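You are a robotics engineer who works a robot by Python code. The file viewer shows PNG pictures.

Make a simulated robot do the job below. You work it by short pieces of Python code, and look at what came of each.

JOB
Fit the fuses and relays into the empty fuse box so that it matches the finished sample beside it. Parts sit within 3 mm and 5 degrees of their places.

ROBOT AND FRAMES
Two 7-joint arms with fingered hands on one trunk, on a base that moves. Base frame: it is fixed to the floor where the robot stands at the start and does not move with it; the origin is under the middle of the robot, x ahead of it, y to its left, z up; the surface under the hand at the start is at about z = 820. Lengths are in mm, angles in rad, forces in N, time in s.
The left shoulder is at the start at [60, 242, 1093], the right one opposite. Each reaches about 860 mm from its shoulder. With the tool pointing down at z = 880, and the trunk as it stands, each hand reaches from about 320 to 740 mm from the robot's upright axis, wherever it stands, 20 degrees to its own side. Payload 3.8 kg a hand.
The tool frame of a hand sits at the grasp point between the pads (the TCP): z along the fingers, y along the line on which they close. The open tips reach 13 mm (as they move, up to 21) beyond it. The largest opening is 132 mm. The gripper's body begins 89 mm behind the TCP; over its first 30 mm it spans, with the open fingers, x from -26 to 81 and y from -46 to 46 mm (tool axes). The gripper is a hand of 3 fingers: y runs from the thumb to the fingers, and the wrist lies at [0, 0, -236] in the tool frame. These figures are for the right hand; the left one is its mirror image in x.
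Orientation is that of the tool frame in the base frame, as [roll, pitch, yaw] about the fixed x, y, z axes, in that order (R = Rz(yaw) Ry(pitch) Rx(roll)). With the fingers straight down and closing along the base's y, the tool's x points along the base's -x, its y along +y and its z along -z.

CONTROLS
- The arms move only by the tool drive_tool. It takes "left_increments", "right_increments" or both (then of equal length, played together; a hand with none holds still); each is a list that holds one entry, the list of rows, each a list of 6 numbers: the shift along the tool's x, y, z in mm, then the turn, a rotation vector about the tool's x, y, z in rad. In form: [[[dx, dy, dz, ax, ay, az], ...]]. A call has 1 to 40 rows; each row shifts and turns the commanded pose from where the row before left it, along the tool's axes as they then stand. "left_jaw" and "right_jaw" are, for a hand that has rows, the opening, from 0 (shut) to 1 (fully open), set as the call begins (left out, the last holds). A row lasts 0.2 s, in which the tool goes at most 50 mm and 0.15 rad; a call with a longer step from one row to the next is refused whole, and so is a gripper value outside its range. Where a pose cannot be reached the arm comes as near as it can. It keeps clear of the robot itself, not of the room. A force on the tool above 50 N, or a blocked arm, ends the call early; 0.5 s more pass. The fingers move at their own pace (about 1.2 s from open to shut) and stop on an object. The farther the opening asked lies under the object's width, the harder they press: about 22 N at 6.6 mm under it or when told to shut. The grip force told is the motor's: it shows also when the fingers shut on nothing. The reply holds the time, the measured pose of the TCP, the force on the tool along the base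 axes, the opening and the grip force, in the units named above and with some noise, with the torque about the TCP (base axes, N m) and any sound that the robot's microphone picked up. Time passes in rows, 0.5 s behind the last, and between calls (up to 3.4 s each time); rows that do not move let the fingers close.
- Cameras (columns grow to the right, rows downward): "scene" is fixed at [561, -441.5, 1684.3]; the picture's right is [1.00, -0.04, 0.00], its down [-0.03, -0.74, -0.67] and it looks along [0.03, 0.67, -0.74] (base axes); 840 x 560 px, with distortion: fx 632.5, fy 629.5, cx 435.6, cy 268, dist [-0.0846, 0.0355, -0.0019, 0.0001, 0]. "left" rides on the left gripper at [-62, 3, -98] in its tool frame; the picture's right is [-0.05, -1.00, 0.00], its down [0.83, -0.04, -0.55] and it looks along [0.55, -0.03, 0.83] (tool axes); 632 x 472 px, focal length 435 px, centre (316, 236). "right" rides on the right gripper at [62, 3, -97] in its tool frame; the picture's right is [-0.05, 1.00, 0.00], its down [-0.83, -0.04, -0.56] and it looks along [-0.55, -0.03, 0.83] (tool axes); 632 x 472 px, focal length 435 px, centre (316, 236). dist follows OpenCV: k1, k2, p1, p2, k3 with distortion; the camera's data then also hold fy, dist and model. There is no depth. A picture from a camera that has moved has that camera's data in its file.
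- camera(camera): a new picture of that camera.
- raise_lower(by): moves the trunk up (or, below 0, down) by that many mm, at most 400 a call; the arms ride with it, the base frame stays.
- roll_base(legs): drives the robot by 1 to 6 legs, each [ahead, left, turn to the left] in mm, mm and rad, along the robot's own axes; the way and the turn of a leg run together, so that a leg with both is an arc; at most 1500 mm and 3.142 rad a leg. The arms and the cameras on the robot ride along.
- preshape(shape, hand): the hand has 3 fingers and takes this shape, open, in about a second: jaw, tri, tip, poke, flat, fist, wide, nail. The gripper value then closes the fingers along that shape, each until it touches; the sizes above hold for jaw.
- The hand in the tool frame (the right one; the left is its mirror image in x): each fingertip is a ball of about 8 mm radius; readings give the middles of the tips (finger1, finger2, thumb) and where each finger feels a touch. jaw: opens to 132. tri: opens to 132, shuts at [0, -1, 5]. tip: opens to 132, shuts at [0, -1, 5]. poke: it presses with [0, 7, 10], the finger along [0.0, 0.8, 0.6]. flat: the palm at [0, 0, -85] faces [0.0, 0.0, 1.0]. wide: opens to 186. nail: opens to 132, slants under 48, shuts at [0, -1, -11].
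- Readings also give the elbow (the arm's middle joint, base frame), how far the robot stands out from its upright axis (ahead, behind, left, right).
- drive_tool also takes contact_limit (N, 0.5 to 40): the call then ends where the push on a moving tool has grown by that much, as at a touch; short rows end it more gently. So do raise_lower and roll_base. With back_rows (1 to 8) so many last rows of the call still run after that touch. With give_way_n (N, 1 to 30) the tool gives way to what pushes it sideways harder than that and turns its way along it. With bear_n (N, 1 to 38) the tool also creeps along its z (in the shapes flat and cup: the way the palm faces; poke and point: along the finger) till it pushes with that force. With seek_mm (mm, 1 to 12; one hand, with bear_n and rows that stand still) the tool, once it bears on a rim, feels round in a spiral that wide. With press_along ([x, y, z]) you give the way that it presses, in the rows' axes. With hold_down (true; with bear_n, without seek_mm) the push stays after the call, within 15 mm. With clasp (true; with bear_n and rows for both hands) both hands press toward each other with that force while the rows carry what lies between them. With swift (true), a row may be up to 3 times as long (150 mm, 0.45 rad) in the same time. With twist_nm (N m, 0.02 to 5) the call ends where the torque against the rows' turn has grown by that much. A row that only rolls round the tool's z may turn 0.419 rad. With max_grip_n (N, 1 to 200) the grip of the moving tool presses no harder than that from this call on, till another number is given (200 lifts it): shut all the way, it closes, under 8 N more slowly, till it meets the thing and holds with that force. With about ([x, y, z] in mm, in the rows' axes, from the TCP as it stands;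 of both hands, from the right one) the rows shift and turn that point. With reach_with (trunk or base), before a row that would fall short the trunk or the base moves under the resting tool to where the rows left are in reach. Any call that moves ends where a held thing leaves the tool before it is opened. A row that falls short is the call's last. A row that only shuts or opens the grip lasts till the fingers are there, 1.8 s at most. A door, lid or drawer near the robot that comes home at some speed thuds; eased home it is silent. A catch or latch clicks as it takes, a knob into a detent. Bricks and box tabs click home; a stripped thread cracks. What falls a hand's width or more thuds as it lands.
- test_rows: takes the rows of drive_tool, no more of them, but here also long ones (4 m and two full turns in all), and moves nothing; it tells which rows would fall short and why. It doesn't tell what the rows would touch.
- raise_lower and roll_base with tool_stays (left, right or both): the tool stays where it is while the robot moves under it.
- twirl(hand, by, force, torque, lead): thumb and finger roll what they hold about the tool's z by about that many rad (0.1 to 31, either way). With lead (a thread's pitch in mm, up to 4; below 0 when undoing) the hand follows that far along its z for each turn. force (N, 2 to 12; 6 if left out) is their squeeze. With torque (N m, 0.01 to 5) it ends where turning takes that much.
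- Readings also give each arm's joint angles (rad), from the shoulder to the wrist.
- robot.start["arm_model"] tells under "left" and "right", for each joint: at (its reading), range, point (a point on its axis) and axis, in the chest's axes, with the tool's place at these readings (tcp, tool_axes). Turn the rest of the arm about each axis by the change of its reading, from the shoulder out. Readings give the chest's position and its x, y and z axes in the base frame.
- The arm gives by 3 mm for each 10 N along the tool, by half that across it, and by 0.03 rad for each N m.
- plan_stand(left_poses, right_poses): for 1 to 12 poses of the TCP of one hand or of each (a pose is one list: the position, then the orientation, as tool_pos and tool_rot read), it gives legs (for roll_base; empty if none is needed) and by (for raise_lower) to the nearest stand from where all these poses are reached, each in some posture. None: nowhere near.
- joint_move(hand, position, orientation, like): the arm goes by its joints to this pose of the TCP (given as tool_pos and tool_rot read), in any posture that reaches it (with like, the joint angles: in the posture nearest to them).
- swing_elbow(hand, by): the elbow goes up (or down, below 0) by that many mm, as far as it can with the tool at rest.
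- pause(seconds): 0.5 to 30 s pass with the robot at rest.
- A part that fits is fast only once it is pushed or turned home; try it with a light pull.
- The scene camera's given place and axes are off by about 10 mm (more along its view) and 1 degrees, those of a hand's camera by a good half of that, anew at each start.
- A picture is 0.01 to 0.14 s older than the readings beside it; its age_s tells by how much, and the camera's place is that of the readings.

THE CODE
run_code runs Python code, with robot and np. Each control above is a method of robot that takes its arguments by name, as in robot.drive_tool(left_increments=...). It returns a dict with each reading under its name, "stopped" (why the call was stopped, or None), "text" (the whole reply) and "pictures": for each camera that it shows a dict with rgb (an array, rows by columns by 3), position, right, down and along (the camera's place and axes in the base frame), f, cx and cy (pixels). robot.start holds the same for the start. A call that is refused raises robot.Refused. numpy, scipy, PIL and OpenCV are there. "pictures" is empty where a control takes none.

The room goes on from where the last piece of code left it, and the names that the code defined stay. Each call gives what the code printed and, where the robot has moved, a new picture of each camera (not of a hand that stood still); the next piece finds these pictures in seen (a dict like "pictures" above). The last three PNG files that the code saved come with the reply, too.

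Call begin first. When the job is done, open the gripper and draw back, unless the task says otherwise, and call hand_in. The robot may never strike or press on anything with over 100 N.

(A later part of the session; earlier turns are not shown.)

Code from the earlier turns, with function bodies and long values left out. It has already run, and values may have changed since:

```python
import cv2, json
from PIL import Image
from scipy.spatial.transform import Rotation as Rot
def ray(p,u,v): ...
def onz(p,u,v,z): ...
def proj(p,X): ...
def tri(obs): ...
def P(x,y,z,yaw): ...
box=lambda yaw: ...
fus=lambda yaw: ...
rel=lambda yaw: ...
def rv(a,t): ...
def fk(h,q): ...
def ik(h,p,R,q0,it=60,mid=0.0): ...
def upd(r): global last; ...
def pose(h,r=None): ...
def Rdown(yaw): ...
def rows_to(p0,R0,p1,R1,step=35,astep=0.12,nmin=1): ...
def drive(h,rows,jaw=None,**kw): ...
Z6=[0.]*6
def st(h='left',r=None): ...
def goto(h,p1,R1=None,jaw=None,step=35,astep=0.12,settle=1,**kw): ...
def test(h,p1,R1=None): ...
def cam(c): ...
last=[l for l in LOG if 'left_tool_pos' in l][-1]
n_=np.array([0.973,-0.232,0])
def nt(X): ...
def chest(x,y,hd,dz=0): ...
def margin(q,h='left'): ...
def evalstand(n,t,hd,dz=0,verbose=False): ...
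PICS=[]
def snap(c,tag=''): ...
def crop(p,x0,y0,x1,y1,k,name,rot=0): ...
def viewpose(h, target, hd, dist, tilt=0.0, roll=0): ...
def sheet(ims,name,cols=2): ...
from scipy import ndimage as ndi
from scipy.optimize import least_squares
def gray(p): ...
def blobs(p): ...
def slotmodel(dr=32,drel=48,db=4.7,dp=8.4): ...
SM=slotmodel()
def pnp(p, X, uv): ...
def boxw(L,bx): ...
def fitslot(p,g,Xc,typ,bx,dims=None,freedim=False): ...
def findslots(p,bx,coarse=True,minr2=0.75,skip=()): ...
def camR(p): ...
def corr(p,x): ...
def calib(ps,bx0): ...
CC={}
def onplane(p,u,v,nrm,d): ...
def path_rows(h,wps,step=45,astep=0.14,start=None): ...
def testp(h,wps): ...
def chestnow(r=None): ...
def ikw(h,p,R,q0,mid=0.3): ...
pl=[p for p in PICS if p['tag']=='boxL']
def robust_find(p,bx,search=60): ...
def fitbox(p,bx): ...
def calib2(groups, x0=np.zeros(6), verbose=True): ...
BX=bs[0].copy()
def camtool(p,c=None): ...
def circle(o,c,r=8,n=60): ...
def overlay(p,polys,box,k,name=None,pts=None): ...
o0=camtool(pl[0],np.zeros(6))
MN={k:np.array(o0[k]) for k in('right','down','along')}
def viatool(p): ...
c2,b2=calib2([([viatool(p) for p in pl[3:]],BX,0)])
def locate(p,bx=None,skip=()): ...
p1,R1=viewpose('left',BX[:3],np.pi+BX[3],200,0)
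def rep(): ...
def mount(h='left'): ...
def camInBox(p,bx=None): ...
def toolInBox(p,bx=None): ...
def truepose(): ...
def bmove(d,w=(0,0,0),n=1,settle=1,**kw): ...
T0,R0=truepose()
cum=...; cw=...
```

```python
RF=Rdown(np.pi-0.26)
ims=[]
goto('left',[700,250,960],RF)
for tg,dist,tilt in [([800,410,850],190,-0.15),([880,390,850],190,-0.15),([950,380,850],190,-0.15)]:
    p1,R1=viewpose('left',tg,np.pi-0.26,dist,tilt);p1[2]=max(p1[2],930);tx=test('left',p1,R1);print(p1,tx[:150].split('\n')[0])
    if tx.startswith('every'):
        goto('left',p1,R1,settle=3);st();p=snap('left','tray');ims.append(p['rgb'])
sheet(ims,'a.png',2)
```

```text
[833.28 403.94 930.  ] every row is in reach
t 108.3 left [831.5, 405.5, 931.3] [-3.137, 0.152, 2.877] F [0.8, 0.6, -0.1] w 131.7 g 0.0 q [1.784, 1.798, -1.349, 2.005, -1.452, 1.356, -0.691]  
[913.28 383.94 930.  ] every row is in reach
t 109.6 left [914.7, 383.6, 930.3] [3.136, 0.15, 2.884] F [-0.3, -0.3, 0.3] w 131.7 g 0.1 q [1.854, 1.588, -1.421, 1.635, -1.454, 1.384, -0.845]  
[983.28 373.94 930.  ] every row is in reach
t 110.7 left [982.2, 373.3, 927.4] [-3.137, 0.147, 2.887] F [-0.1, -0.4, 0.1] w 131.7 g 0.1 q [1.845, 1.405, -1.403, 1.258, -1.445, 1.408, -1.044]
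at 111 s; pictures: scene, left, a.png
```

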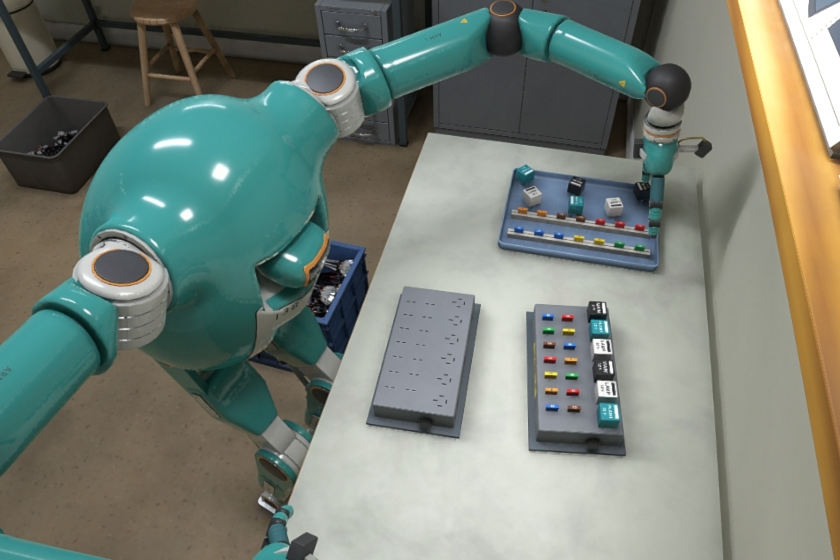

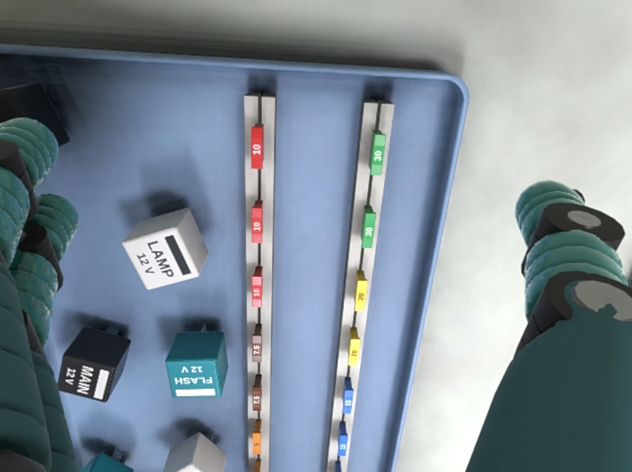

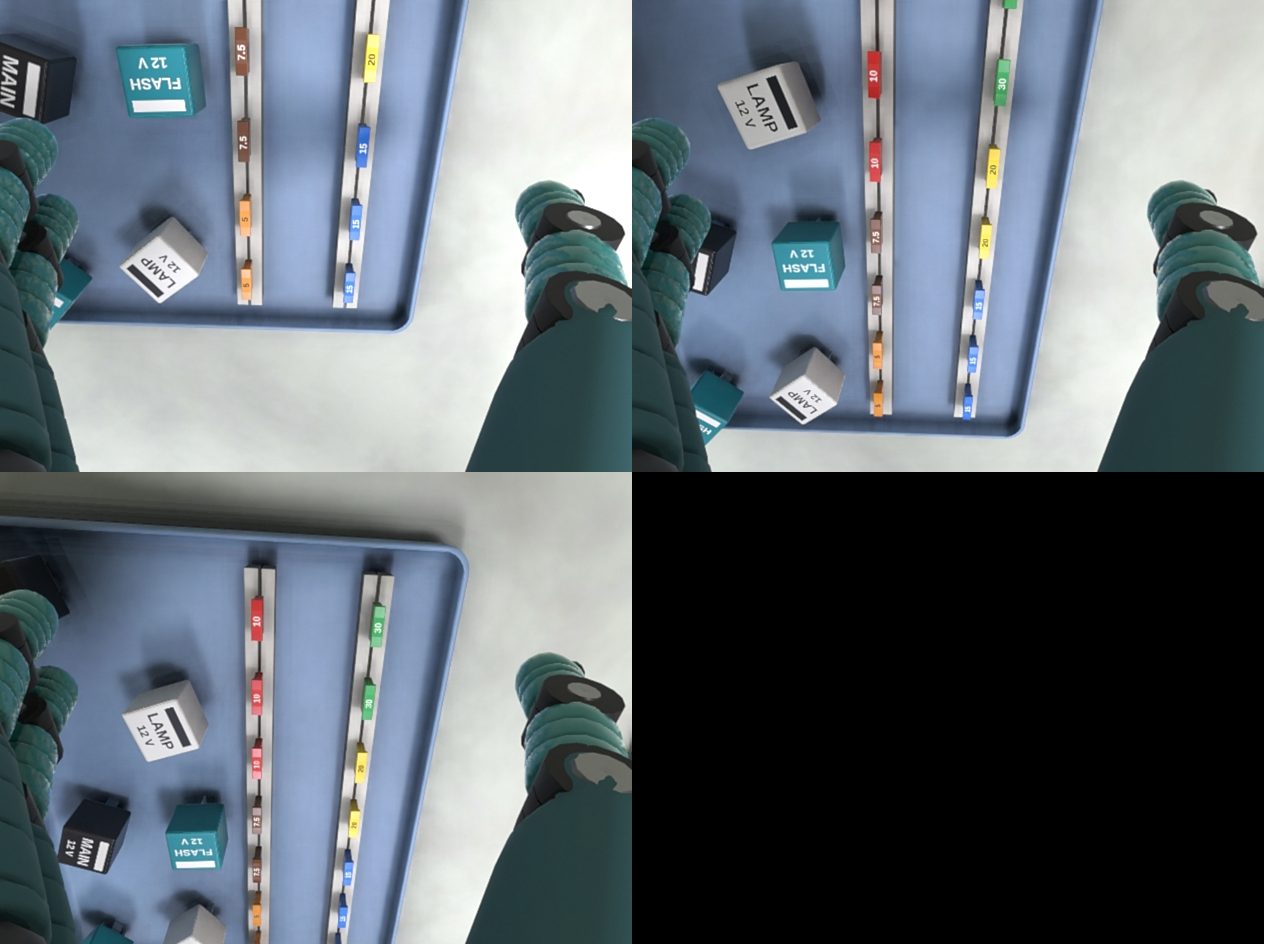

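```python
ims=[]
goto('left',[860,360,940],RF)
for tg,dist,tilt in [([790,390,845],150,0.25),([890,365,845],150,0.25)]:
    p1,R1=viewpose('left',tg,np.pi/2-0.26,dist,tilt);p1[2]=max(p1[2],900);tx=test('left',p1,R1);print(p1,tx[:150].split('\n')[0])
    if tx.startswith('every'):
        goto('left',p1+[0,0,25],R1);goto('left',p1,R1,settle=3);st();p=snap('left','trayside');ims.append(p['rgb'])
sheet(ims,'a.png',2)
crop(p,200,120,440,300,5,'b.png',180)
```

```text
[784.46 363.33 900.  ] every row is in reach
t 116.0 left [783.3, 361.5, 899.0] [3.14, -0.25, 1.316] F [1.0, -0.6, 0.1] w 131.7 g 0.1 q [1.861, 1.492, -1.428, 2.026, -1.515, 1.637, -1.944]  
[884.46 338.33 900.  ] every row is in reach
t 118.2 left [885.0, 337.1, 900.0] [-3.141, -0.251, 1.305] F [-0.2, 0.2, 0.0] w 131.7 g 0.0 q [1.852, 1.307, -1.429, 1.559, -1.564, 1.646, -2.239]
at 118 s; pictures: scene, left, a.png, b.png
```

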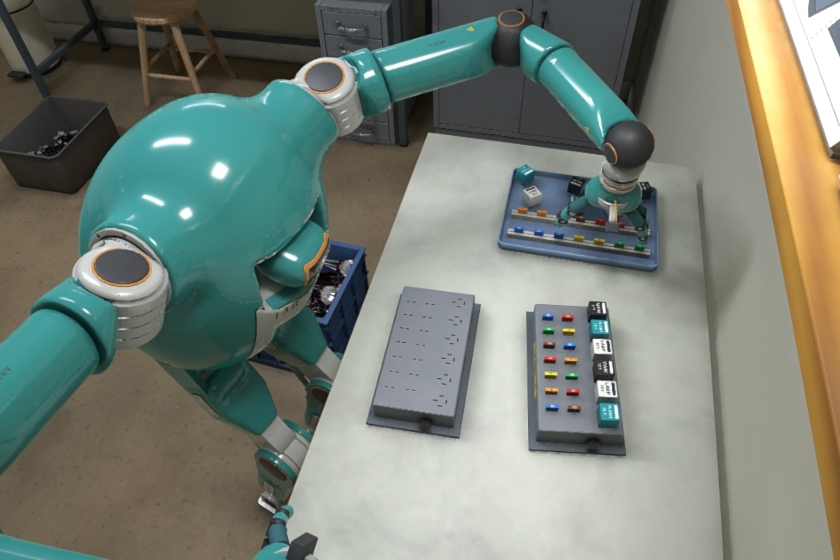

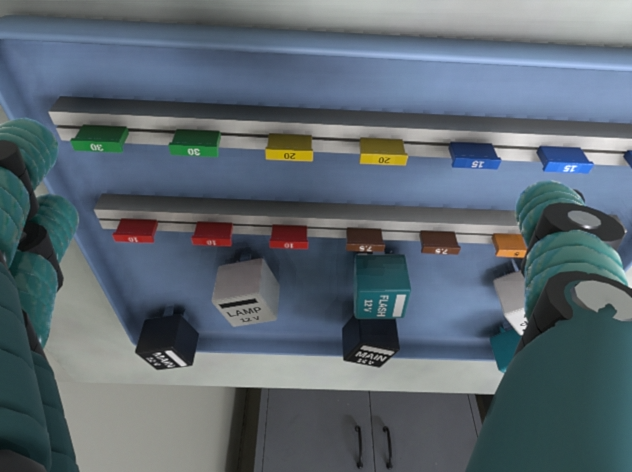

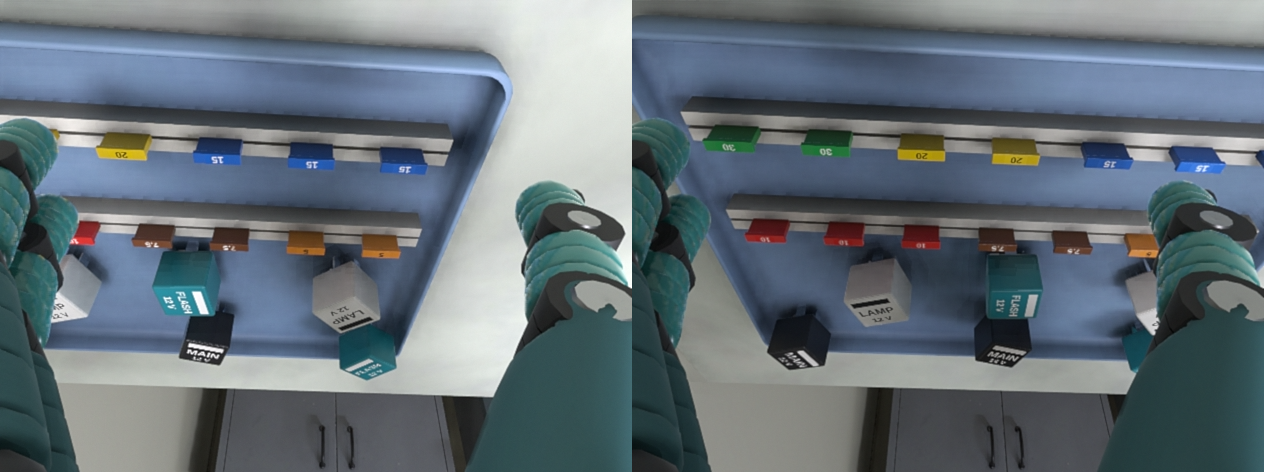

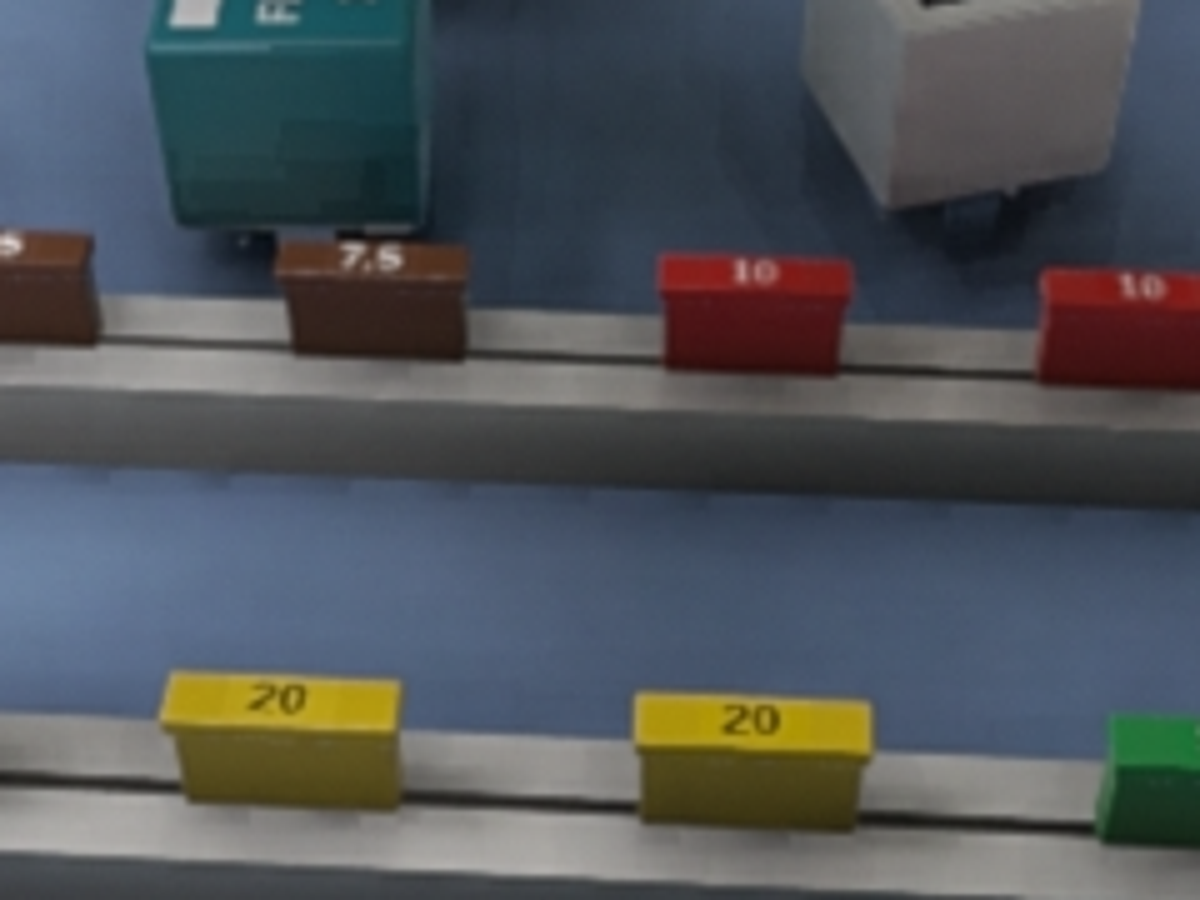

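```python
pt=[p for p in PICS if p['tag']=='tray'];ps_=[p for p in PICS if p['tag']=='trayside']
def C(p):
    # calibrated camera, averaging the two noisy pose sources
    q=corr(p,CC[p['cam']])
    if p['cam']=='left':
        q2=corr(viatool(p),CC['left']);q['position']=(q['position']+q2['position'])/2
    return q
obs={'g7':[(pt[2],378,155),(ps_[1],97,146)],'g6':[(pt[2],369,231),(ps_[1],194,150),(pt[1],1002-632,83)],'y5':[(pt[2],361,297),(ps_[1],290,155),(pt[1],993-632,169)],
'y4':[(pt[0],372,59),(ps_[1],383,159),(ps_[0],122,154)],'b3':[(pt[0],363,148),(ps_[0],217,159),(ps_[1],476,162)],'b2':[(pt[0],356,222),(ps_[0],311,163)],'b1':[(pt[0],349,288),(ps_[0],405,168)],
'r7':[(pt[2],257,148),(ps_[1],135,237)],'r6':[(pt[2],257,222),(ps_[1],212,241)],'r5':[(pt[2],257,290),(ps_[1],289,244)],'n4':[(pt[0],241,52),(ps_[0],153,243)],'n3':[(pt[0],243,143),(ps_[0],229,247)],'o2':[(pt[0],245,219),(ps_[0],306,250)],'o1':[(pt[0],246,285),(ps_[0],382,254)]}
FT={k:tri([(C(p),u,v) for p,u,v in o]) for k,o in obs.items()}
for k,v in FT.items():print(k,v)
d=FT['g7']-FT['b1'];TA=np.arctan2(d[1],d[0]);print(TA,np.linalg.norm(d)/6);d=FT['r7']-FT['o1'];print(np.arctan2(d[1],d[0]),np.linalg.norm(d)/6,(FT['o1']-FT['b1'])@rv([0,0,1],TA))
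# model: list of boxes (centre, half sizes) in part frame, z up, origin at top centre
def box_edges(c,h):
    E=[]
    for ax in range(3):
        o1,o2=[i for i in range(3) if i!=ax]
        for s1 in(-1,1):
            for s2 in(-1,1):
                a=np.array(c,float);a[o1]+=s1*h[o1];a[o2]+=s2*h[o2];b=a.copy();a[ax]-=h[ax];b[ax]+=h[ax];E.append((a,b))
    return E
def visible(P,o,boxes,spheres=(),eps=0.05):
    D=o-P;L=np.linalg.norm(D,axis=1);D=D/L[:,None];vis=np.ones(len(P),bool)
    for c,h in boxes:
        lo=(np.array(c)-h+eps-P)/(D+1e-12);hi=(np.array(c)+h-eps-P)/(D+1e-12)
        t0=np.minimum(lo,hi).max(1);t1=np.maximum(lo,hi).min(1);vis&=~((t1>t0)&(t1>0))
    return vis
def model_pts(boxes,o,sp=0.7,mg=0.6):
    P=[];T=[];I=[]
    for bi,(c,h) in enumerate(boxes):
        for ei,(a,b) in enumerate(box_edges(c,h)):
            L=np.linalg.norm(b-a)
            if L<2*mg+0.2:continue
            n=max(1,int((L-2*mg)/sp)+1);ts=(np.linspace(mg,L-mg,n) if n>1 else np.array([L/2]))/L
            P.append(a+np.outer(ts,b-a));T.append(np.tile((b-a)/L,(n,1)));I.append(np.c_[np.full(n,bi),np.full(n,ei),ts])
    P,T,I=np.vstack(P),np.vstack(T),np.vstack(I);v=visible(P,o,boxes);return P[v],T[v],I[v]
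def fusebox(L=19.1,W=5.1,cap=2.0,l=17.8,w=4.0,H=12.5):return [([0,0,-cap/2],np.array([L/2,W/2,cap/2])),([0,0,-(H+cap)/2],np.array([l/2,w/2,(H-cap)/2]))]
def draw_model(p,q,boxes,t,R,k=8,rad=40,name=None,col=(255,0,255),extra=[]):
    P,T,I=model_pts(boxes,R.T@(q['position']-t),0.35,0.0);uv=proj(q,P@R.T+t);c=uv.mean(0).round()
    bx=(c[0]-rad,c[1]-rad,c[0]+rad,c[1]+rad);im=overlay(p,extra,bx,k)
    for u in uv:cv2.circle(im,tuple(np.round((u-bx[:2]+0.5)*k-0.5).astype(int)),1,col,-1)
    if name:Image.fromarray(im).save(name)
    return im
RT=rv([0,0,1],TA)
sheet([draw_model(p,C(p),fusebox(),FT[k],RT) for p,k in[(ps_[1],'y4'),(ps_[1],'g7'),(pt[1],'y5'),(pt[2],'r7')]],'a.png')
```

```text
g7 [968.57 340.78 848.23]
g6 [931.59 350.19 848.18]
y5 [894.61 359.87 848.5 ]
y4 [858.46 368.75 849.36]
b3 [821.9  378.24 849.08]
b2 [785.81 387.82 849.19]
b1 [748.65 397.8  848.83]
r7 [982.26 394.3  847.04]
r6 [946.35 403.98 846.86]
r5 [909.02 413.37 847.37]
n4 [872.31 422.17 848.89]
n3 [835.75 431.34 849.76]
o2 [799.15 440.86 849.3 ]
o1 [762.46 450.7  849.29]
-0.2536879222586317 37.86518600235407
-0.25115364344853003 37.82235113245861 [ 0.09 54.67  0.46]
at 118 s; pictures: a.png
```

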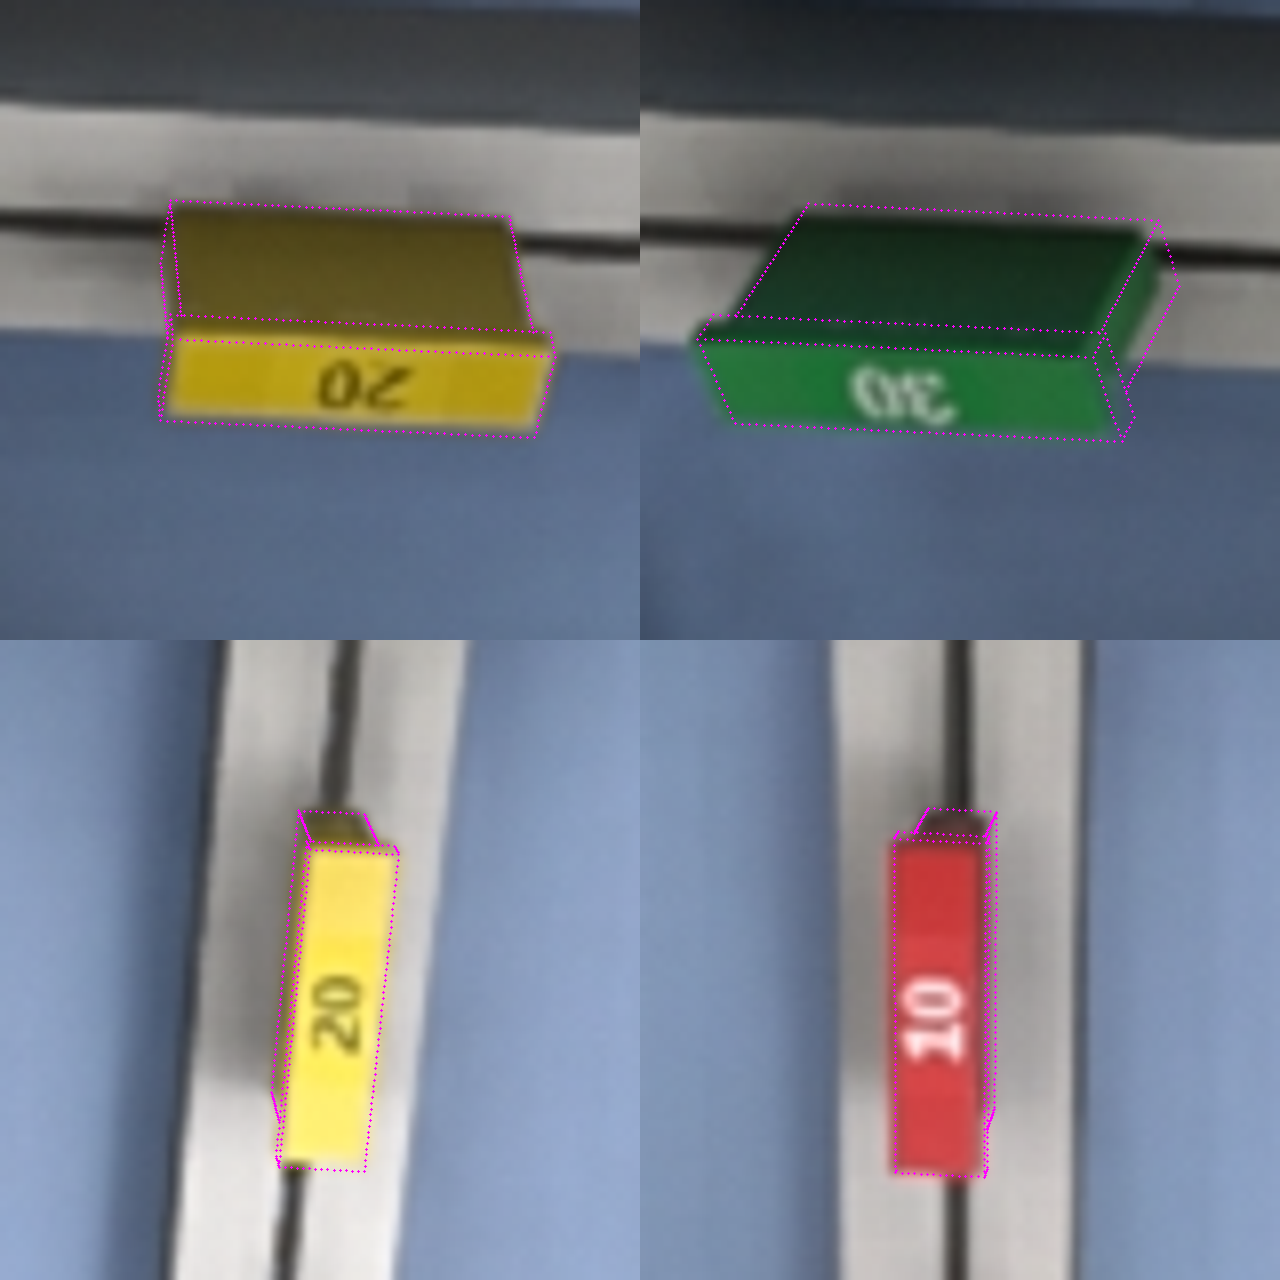

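```python
goto('left',[860,340,960],Rdown(np.pi/2-0.26))
RV=Rdown(np.pi/2+BX[3]-0.15)
tx=test('left',[545,20,950],RV);print(tx)
goto('left',[700,200,960],RV);goto('left',[545,20,950],RV);st()
ims=[]
for sh in('jaw','tip'):
    upd(robot.preshape(shape=sh,hand='left'));r=drive('left',[Z6]*2,jaw=0.06);r=drive('left',[Z6]*2);print(sh,r['left_fingertips'],r['left_grip_width'])
    pR=snap('right','fing');pL=snap('left','fing')
    c=proj(C(pR),pose('left')[0])[0].round()
    ims.append(overlay(pR,[],(c[0]-79,c[1]-30,c[0]+79,c[1]+88),4)[::-1,::-1]);ims.append(pL['rgb'])
sheet(ims,'a.png')
```

```text
every row is in reach
left fingertips at the last pose, as now bent (base frame): [[609.0, -19.0, 944.0], [618.0, 4.0, 944.0], [474.0, 45.0, 944.0]]
t 123.5 left [548.2, 21.4, 948.3] [-3.136, -0.004, 1.217] F [-0.2, 0.4, 1.0] w 131.7 g 0.1 q [2.204, 0.527, -1.375, 1.695, -1.316, 1.51, -1.351]  
jaw [[-11.9, 11.0, 4.9], [12.3, 11.1, 5.1], [-0.3, -13.5, 3.6]] 7.5
tip [[-11.7, 12.3, 5.0], [12.3, 11.8, 5.0], [0.1, -12.8, 4.1]] 9.6
at 132 s; pictures: scene, left, a.png
```

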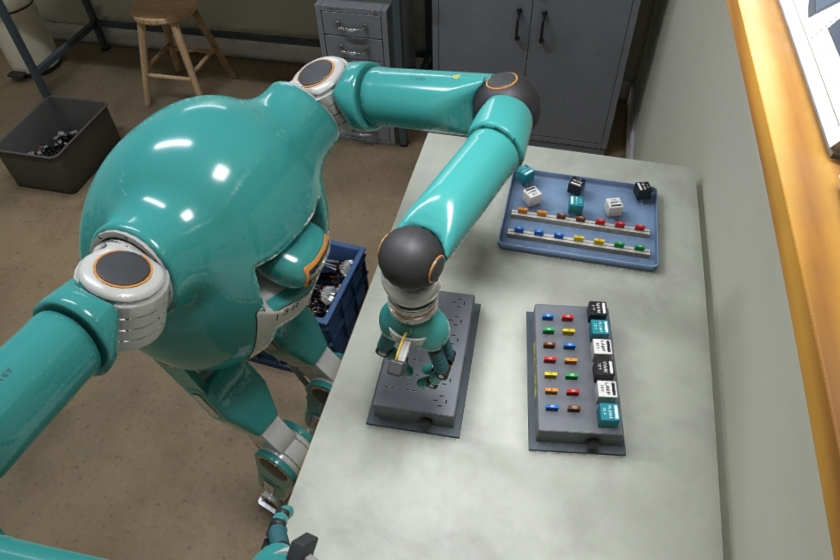

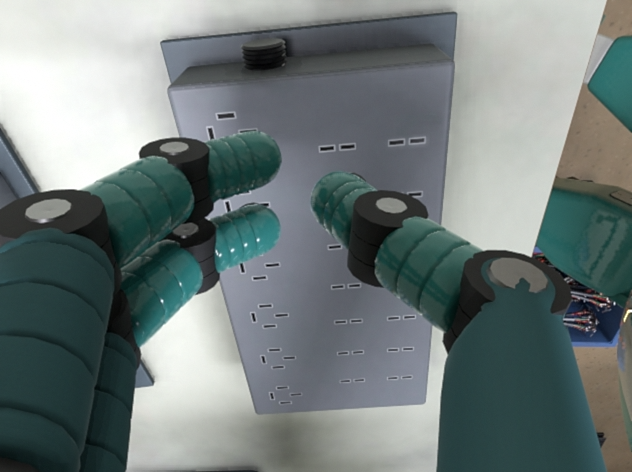

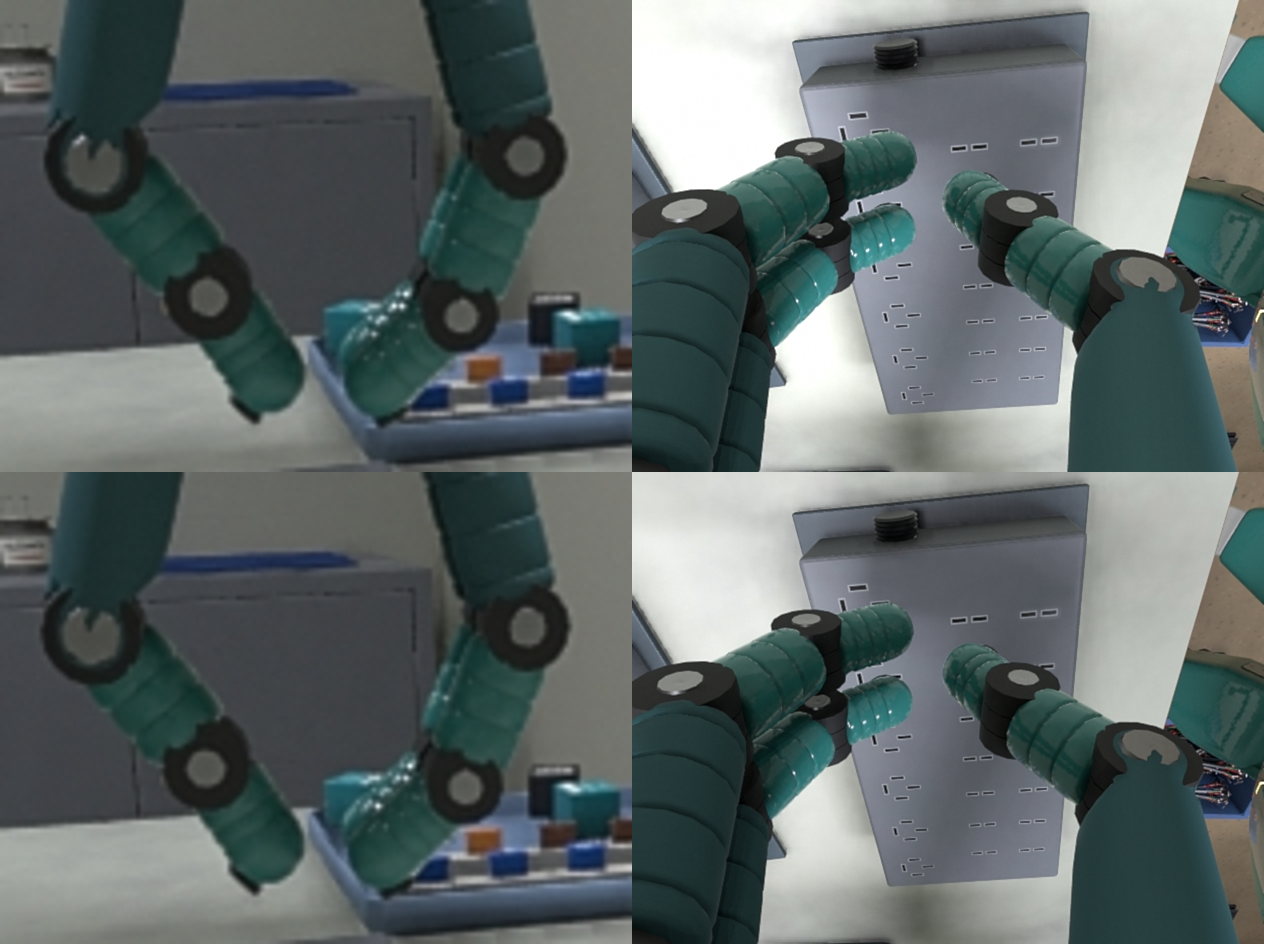

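```python
RF=Rdown(np.pi+TA)
goto('left',[700,250,970],RF,jaw=1)
ims=[]
for tg,dist,tilt in [([790,520,858],200,-0.2),([880,495,858],200,-0.2),([965,470,858],200,-0.2)]:
    p1,R1=viewpose('left',tg,np.pi+TA,dist,tilt);tx=test('left',p1,R1);print(p1,tx[:150].split('\n')[0])
    if tx.startswith('every'):
        goto('left',p1,R1,settle=3);st();p=snap('left','relays');ims.append(p['rgb'])
sheet(ims,'a.png',2)
```

```text
[823.8  514.34 935.22] every row is in reach
t 137.9 left [824.8, 515.0, 935.8] [3.139, 0.201, 2.886] F [-0.1, -0.7, 0.5] w 132.1 g 0.1 q [1.955, 2.119, -1.588, 2.058, -1.443, 1.281, -0.955]  
[913.8  489.34 935.22] every row is in reach
t 139.3 left [912.0, 488.0, 936.0] [3.139, 0.201, 2.886] F [0.3, -0.4, 0.0] w 132.1 g 0.0 q [1.913, 1.859, -1.555, 1.707, -1.414, 1.286, -1.051]  
[998.8  464.34 935.22] every row is in reach
t 140.7 left [1000.9, 466.4, 935.1] [-3.14, 0.196, 2.893] F [-0.2, 0.6, -0.2] w 132.1 g 0.0 q [1.906, 1.573, -1.571, 1.239, -1.356, 1.307, -1.236]
at 141 s; pictures: scene, left, a.png
```

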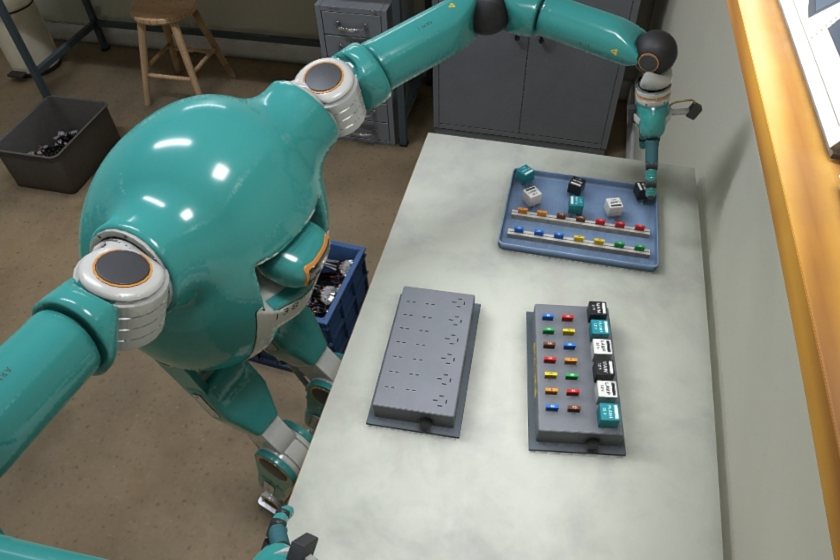

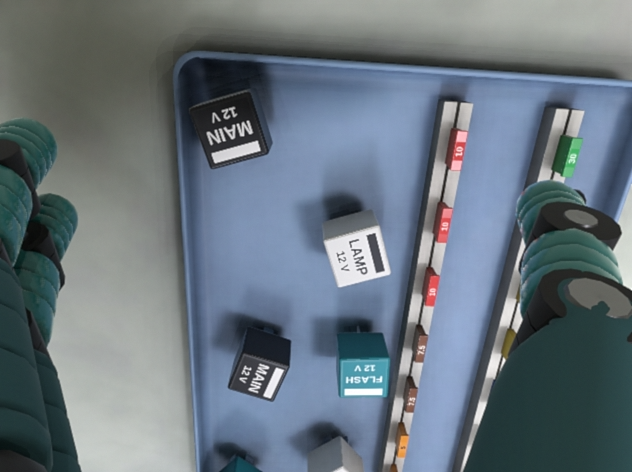

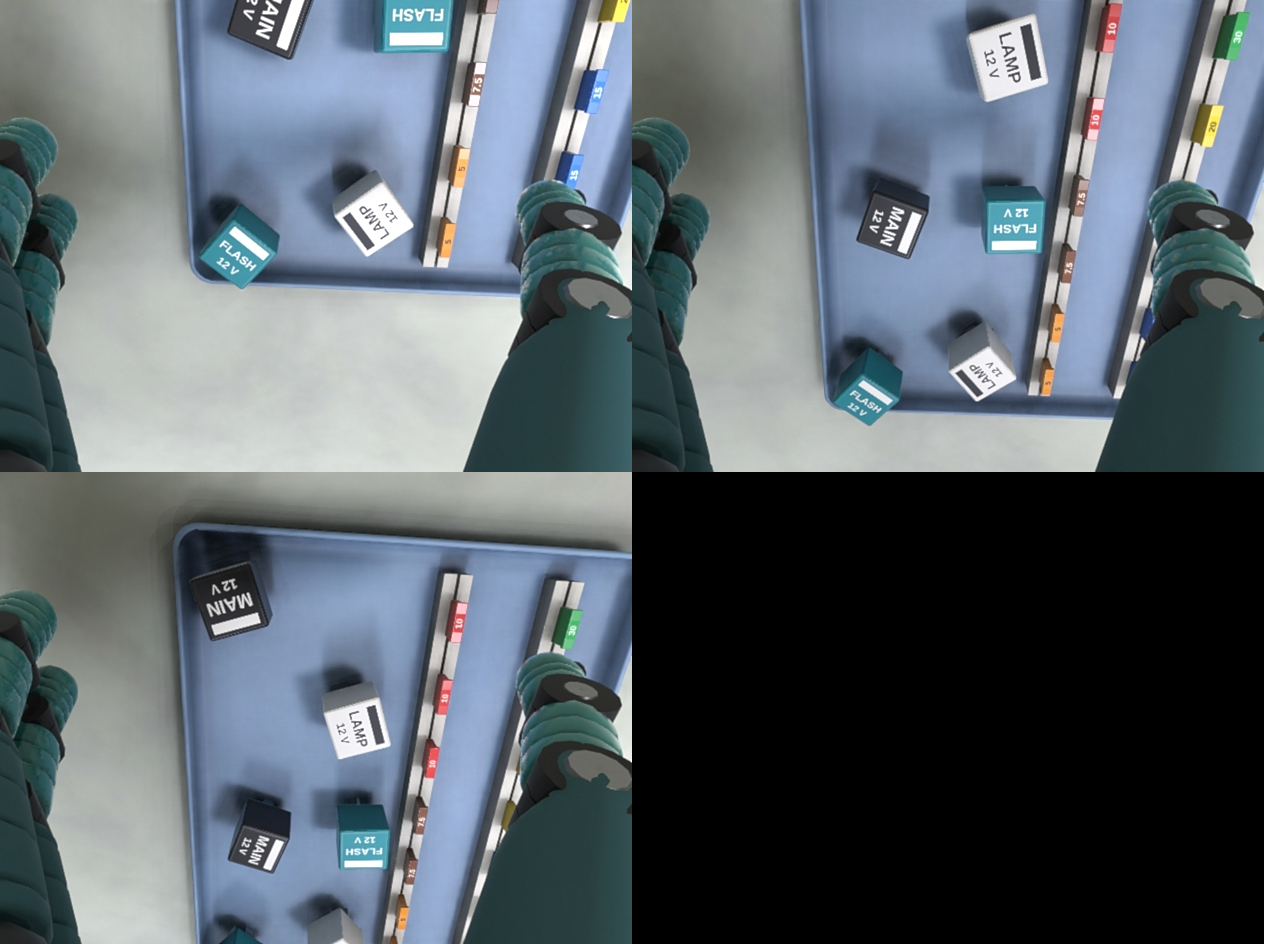

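```python
def edge_meas(img,uv,nrm,r,sig):
    ss=np.arange(-r-1,r+1.01,0.25);tan=np.c_[-nrm[:,1],nrm[:,0]]
    prof=0
    for tt in(-0.8,0,0.8):
        X=uv[:,None]+nrm[:,None]*ss[None,:,None]+tt*tan[:,None]
        prof=prof+np.stack([ndi.map_coordinates(img[...,c],[X[...,1],X[...,0]],order=1,mode='nearest') for c in range(3)],2)/3
    g=np.linalg.norm(prof[:,6:]-prof[:,:-6],axis=2);s2=ss[3:-3]
    g=ndi.gaussian_filter1d(g,1.2,axis=1)
    pk=(g[:,1:-1]>=g[:,:-2])&(g[:,1:-1]>g[:,2:]);sc=np.where(pk,np.sqrt(g[:,1:-1])*np.exp(-s2[1:-1]**2/(2*sig**2)),0)
    j=sc.argmax(1)+1;i=np.arange(len(uv));a,b,c=g[i,j-1],g[i,j],g[i,j+1]
    off=s2[j]+0.25*0.5*(a-c)/np.minimum(a-2*b+c,-1e-6);ok=(sc.max(1)>0)&(b>10)
    ok&=(uv[:,0]>2)&(uv[:,1]>2)&(uv[:,0]<img.shape[1]-3)&(uv[:,1]<img.shape[0]-3)
    return np.clip(off,-r,r),np.where(ok,np.minimum(b/40,1),0)
def edgefit(views,modelfn,t0,R0,sig6,d0=(),sigd=(),sched=((6,4),(4,2.5),(3,1.5),(2,1.2),(2,1.0)),filt=None,tp=None,Rp=None):
    # views: list of (picture, camera dict). Pose increments are in the part frame; priors about (tp,Rp)
    d0=np.array(d0,float);tp=t0 if tp is None else tp;Rp=R0 if Rp is None else Rp
    x=np.r_[Rp.T@(t0-tp),Rot.from_matrix(Rp.T@R0).as_rotvec(),np.zeros(len(d0))];sg=np.r_[sig6,sigd]
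    def un(x):return tp+Rp@x[:3],Rp@Rot.from_rotvec(x[3:6]).as_matrix(),modelfn(*(d0+x[6:]))
    imgs=[p['rgb'].astype(np.float32) for p,q in views]
    for r,sig in sched:
        t,R,bxs=un(x);M=[]
        for (p,q),img in zip(views,imgs):
            o=R.T@(q['position']-t);P,T,I=model_pts(bxs,o)
            W=P@R.T+t;uv=proj(q,W);d=proj(q,W+0.1*T@R.T)-uv;ln=np.linalg.norm(d,axis=1);d/=ln[:,None];nr=np.c_[-d[:,1],d[:,0]]
            k=np.ones(len(P),bool) if filt is None else filt(p,q,P,I,W)
            off,w=edge_meas(img,uv[k],nr[k],r,sig);w=w*np.sqrt(np.minimum(ln[k]*7/2,1))
            M.append((q,I[k],uv[k]+nr[k]*off[:,None],nr[k],w))
        def res(x):
            t,R,bxs=un(x);E=np.array([box_edges(c,h) for c,h in bxs]) if len(d0) else E0;o=[]
            for q,I,m,nr,w in M:
                e=E[I[:,0].astype(int),I[:,1].astype(int)];P=e[:,0]+(e[:,1]-e[:,0])*I[:,2:]
                rr=((proj(q,P@R.T+t)-m)*nr).sum(1);s_=max(0.35,sig*0.35)
                o.append(w*np.sign(rr)*np.sqrt(np.log1p((rr/s_)**2))*s_/0.35*0.5)
            return np.concatenate(o+[x/sg])
        E0=np.array([box_edges(c,h) for c,h in bxs])
        s=least_squares(res,x,x_scale=np.r_[[.3]*3,[.02]*3,[.3]*len(d0)],max_nfev=15);x=s.x
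    t,R,bxs=un(x);f=s.fun[:-len(x)];w=np.concatenate([m[4] for m in M])
    try:sd=np.sqrt(np.diag(np.linalg.inv(s.jac.T@s.jac)))
    except Exception:sd=x*0
    return t,R,d0+x[6:],dict(q=float(np.mean((np.abs(f)<0.5*w)&(w>0))),n=len(f),sd=sd,cost=s.cost,x=x)
def relaybox(W=28,H=25):return [([0,0,-H/2],np.array([W/2,W/2,H/2]))]
pr=[p for p in PICS if p['tag']=='relays']
ini={'FA':(0,(247,241),(238,257)),'LA':(0,(358,231),(374,222)),'MA':(1,(278,234),(259,227)),'FB':(1,(382,245),(382,228)),'LB':(1,(399,55),(377,61)),'MB':(2,(236,152),(226,130))}
RP={};ims=[]
for k,(i,bar,cen) in ini.items():
    q=C(pr[i]);c=onz(q,*cen,861);b=onz(q,*bar,861)-c;R=rv([0,0,1],np.arctan2(b[1],b[0]))
    vs=[(p,C(p)) for p in pr+ps_];vs=[v for v in vs if (lambda u:40<u[0]<560 and 30<u[1]<440)(proj(v[1],c)[0])]
    t,R,d,inf=edgefit(vs[:1] if k=='MB' else [(pr[i],q)],relaybox,c,R,[3,3,0.2,.001,.001,.2],[28,25],[2,2])
    t,R,d,inf=edgefit(vs,relaybox,t,R,[3,3,3,.001,.001,.2],d,[2,2])
    RP[k]=(t,np.arctan2(R[1,0],R[0,0]));print(k,t,round(RP[k][1],3),d,len(vs),round(inf['q'],2),'tray',(t-FT['b1'])@RT,round(np.degrees(RP[k][1]-TA),1))
    ims.append(draw_model(pr[i],q,relaybox(*d),t,R,k=5,rad=55))
sheet(ims,'a.png',3)
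```

```text
FA [781.27 555.81 859.98] -0.938 [26.84 24.82] 4 0.33 tray [ -8.08 161.14  11.15] -39.2
LA [785.77 488.05 859.93] 2.017 [27.27 24.66] 4 0.41 tray [13.29 96.68 11.11] 130.1
MA [880.64 515.83 859.13] -2.142 [27.07 23.97] 4 0.42 tray [ 98.15 147.38  10.31] -108.2
FB [868.37 458.38 859.63] 2.942 [27.19 25.06] 4 0.43 tray [100.69  88.68  10.8 ] 183.1
LB [942.91 450.43 859.19] -1.484 [27.61 24.18] 4 0.5 tray [174.84  99.69  10.37] -70.5
MB [1013.83  495.15  859.19] -3.072 [27.57 23.23] 2 0.5 tray [232.26 160.78  10.36] -161.5
at 141 s; pictures: a.png
```

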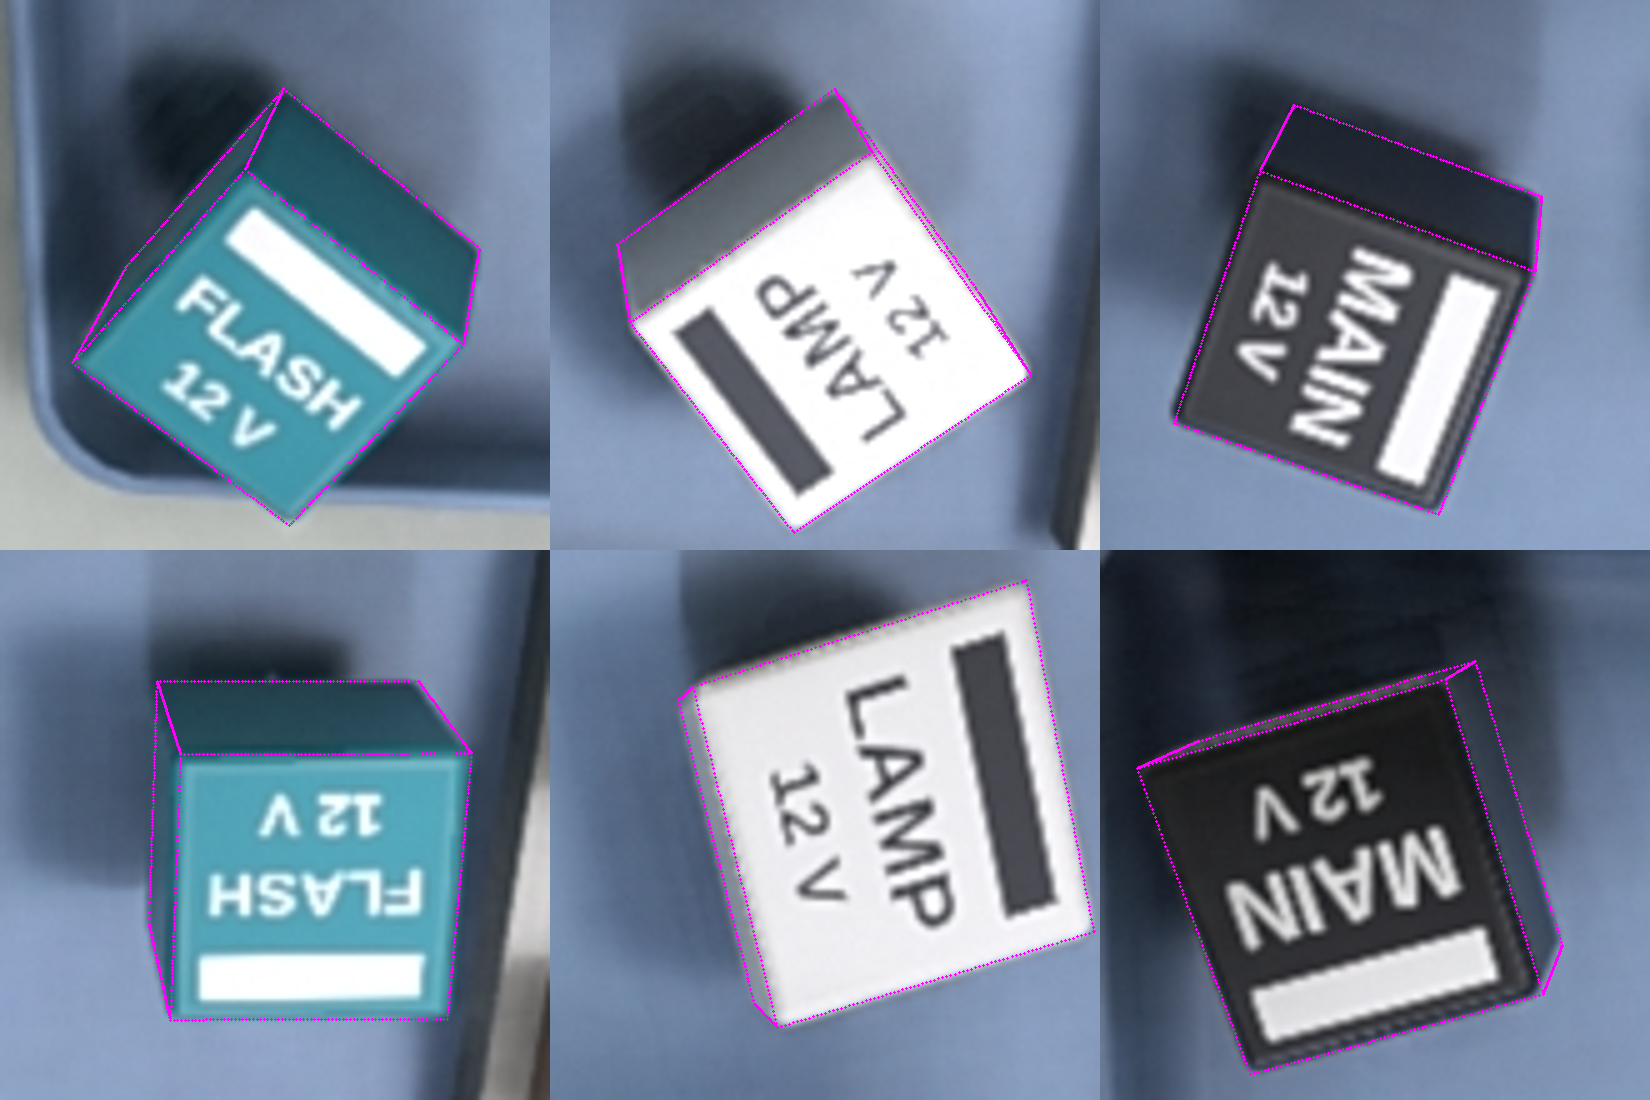

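```python
def hand_spheres(w):
    S_=[];e=(w-8)/2
    def seg(a,b,r0,r1,n=6):
        for f in np.linspace(0,1,n):S_.append([*(np.array(a)*(1-f)+np.array(b)*f),r0*(1-f)+r1*f])
    seg([0,-12.5-e,4.1],[0,-25-e,-11.6],8,9);seg([0,-25-e,-11.6],[0,-49-e,-40],10,11);S_.append([0,-14.8-e,13.3,1.2]);S_.append([0,-19-e,9.5,1.2])
    for x in(-12,12):
        seg([x,11.5+e,5],[x,27.5+e,-8.2],8,9);seg([x,27.5+e,-8.2],[x,41+e,-43],10,11);S_.append([x,11+e,13.6,1.2]);S_.append([x,16+e,11,1.2])
    return np.array(S_)
def clear(tp,tR,w,obs):
    H=hand_spheres(w);W=H[:,:3]@tR.T+tp;out={}
    for k,(c,R,h) in obs.items():
        l=np.abs((W-c)@R)-h;d=np.linalg.norm(np.maximum(l,0),axis=1)+np.minimum(l.max(1),0)-H[:,3];out[k]=d.min()
    return sorted([(round(float(v),1),k) for k,v in out.items()])[:3]
for k in FT:FT[k][2]=848.5
TAKEN=set()
def trayobs(ex):
    o={}
    for k,(t,a) in RP.items():o[k]=(np.array([t[0],t[1],847]),rv([0,0,1],a),np.array([14,14,12.5]))
    for k,t in FT.items():o[k]=(t-[0,0,6.25],RT,np.array([9.55,2.55,6.25]))
    o={k:v for k,v in o.items() if k!=ex and k not in TAKEN}
    o['rail1']=((FT['b1']+FT['g7'])/2-[0,0,19],RT,np.array([131,7,6.5]));o['rail2']=((FT['o1']+FT['r7'])/2-[0,0,19],RT,np.array([131,7,6.5]))
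    return o
for k,t in FT.items():print(k,clear(t+[0,0,1],RF,13,trayobs(k)))
for k,(t,a) in RP.items():
    for o in(1,-1):
        yaw=a+o*np.pi/2 # o=+1: fingers (+y) on the bar side
        R=Rdown(yaw);tp=np.array([t[0],t[1],859.5-4])
        q,e,_,_=ikw('left',tp,R,[1.9,1.7,-1.5,1.7,-1.4,1.3,(yaw-np.pi-TA-1+np.pi)%(2*np.pi)-np.pi])
        print(k,o,'ybar',round(R[:2,1]@[np.cos(a),np.sin(a)]),clear(tp,R,38,trayobs(k)),q,round(e,1),'cam n',round((tp-R[:,0]*85)@n_))
for o in(1,-1):
    for b in(95,-95):print(o,b,ikw('left',boxw([42,b,25],BX)[0],Rdown(BX[3]+o*np.pi/2),[2.1,.7,-1.4,1.8,-1.4,1.4,-o*1.5])[:2])
```

```text
g7 [(3.0, 'rail1'), (12.3, 'g6'), (14.6, 'r7')]
g6 [(2.9, 'rail1'), (12.1, 'g7'), (12.2, 'y5')]
y5 [(3.0, 'rail1'), (11.7, 'y4'), (12.3, 'g6')]
y4 [(2.7, 'rail1'), (11.1, 'y5'), (11.8, 'b3')]
b3 [(2.7, 'rail1'), (11.4, 'b2'), (11.9, 'y4')]
b2 [(2.8, 'rail1'), (11.6, 'b3'), (12.2, 'b1')]
b1 [(3.0, 'rail1'), (12.6, 'b2'), (14.1, 'o1')]
r7 [(3.2, 'rail2'), (11.2, 'r6'), (12.9, 'LB')]
r6 [(-9.7, 'LB'), (3.4, 'rail2'), (11.6, 'r7')]
r5 [(-8.4, 'LB'), (3.2, 'rail2'), (12.2, 'n4')]
n4 [(-13.2, 'FB'), (2.8, 'rail2'), (11.4, 'r5')]
n3 [(-11.0, 'FB'), (2.6, 'rail2'), (11.6, 'n4')]
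o2 [(-6.3, 'LA'), (2.6, 'rail2'), (11.9, 'n3')]
o1 [(-11.9, 'LA'), (2.8, 'rail2'), (12.2, 'o2')]
FA 1 ybar 1 [(-0.2, 'LA'), (37.1, 'MA'), (54.2, 'FB')] [ 1.33  2.11 -1.32  2.03 -1.32  1.09  2.95] 0.0 cam n 576
FA -1 ybar -1 [(12.3, 'LA'), (43.2, 'MA'), (49.2, 'FB')] [ 1.39  2.11 -1.37  2.03 -1.33  1.1  -0.19] 0.0 cam n 686
LA 1 ybar 1 [(-3.7, 'FA'), (9.1, 'o2'), (12.1, 'rail2')] [ 1.48  1.95 -1.34  2.06 -1.4   1.2  -0.15] 0.0 cam n 717
LA -1 ybar -1 [(2.1, 'o2'), (7.3, 'FA'), (7.9, 'rail2')] [ 0.57  1.99 -0.45  2.03 -1.33  1.15  2.97] 0.2 cam n 585
MA 1 ybar 1 [(-5.7, 'FB'), (33.0, 'LA'), (39.1, 'n4')] [ 1.53  1.8  -1.37  1.64 -1.34  1.27  1.69] 0.0 cam n 657
MA -1 ybar -1 [(0.7, 'FB'), (42.1, 'n3'), (43.0, 'LA')] [ 1.52  1.8  -1.37  1.64 -1.34  1.27 -1.45] 0.0 cam n 817
FB 1 ybar 1 [(10.5, 'n3'), (11.0, 'LB'), (11.7, 'rail2')] [ 1.59  1.72 -1.38  1.72 -1.39  1.3   0.67] 0.0 cam n 736
FB -1 ybar -1 [(6.0, 'LB'), (13.6, 'n4'), (13.7, 'rail2')] [ 1.56  1.72 -1.34  1.72 -1.39  1.31 -2.47] 0.0 cam n 742
LB 1 ybar 1 [(2.9, 'r6'), (8.4, 'r5'), (8.4, 'rail2')] [ 1.71  1.53 -1.49  1.33 -1.34  1.34  2.33] 0.0 cam n 732
LB -1 ybar -1 [(5.9, 'r6'), (10.3, 'rail2'), (20.0, 'r5')] [ 1.68  1.52 -1.44  1.33 -1.36  1.36 -0.8 ] 0.0 cam n 894
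MB 1 ybar 1 [(12.5, 'LB'), (58.7, 'MA'), (69.0, 'rail2')] [ 1.7   1.33 -1.48  0.77 -1.29  1.43  0.38] 0.0 cam n 846
MB -1 ybar -1 [(22.3, 'LB'), (57.2, 'MA'), (66.4, 'FB')] [ 1.65  1.33 -1.37  0.77 -1.36  1.45 -2.75] 0.0 cam n 897
1 95 (array([ 2.02,  1.13, -1.48,  2.27, -1.45,  1.37, -1.28]), np.float64(1.0142610182068767e-09))
1 -95 (array([ 2.16,  0.55, -1.52,  1.68, -1.37,  1.37, -1.29]), np.float64(4.198856894675257e-08))
-1 95 (array([ 2.03,  1.14, -1.49,  2.27, -1.45,  1.37,  1.86]), np.float64(2.280531519184805e-09))
-1 -95 (array([ 2.17,  0.55, -1.54,  1.68, -1.35,  1.35,  1.85]), np.float64(8.68631474668162e-08))
at 141 s; pictures: none, as the robot has not moved
```

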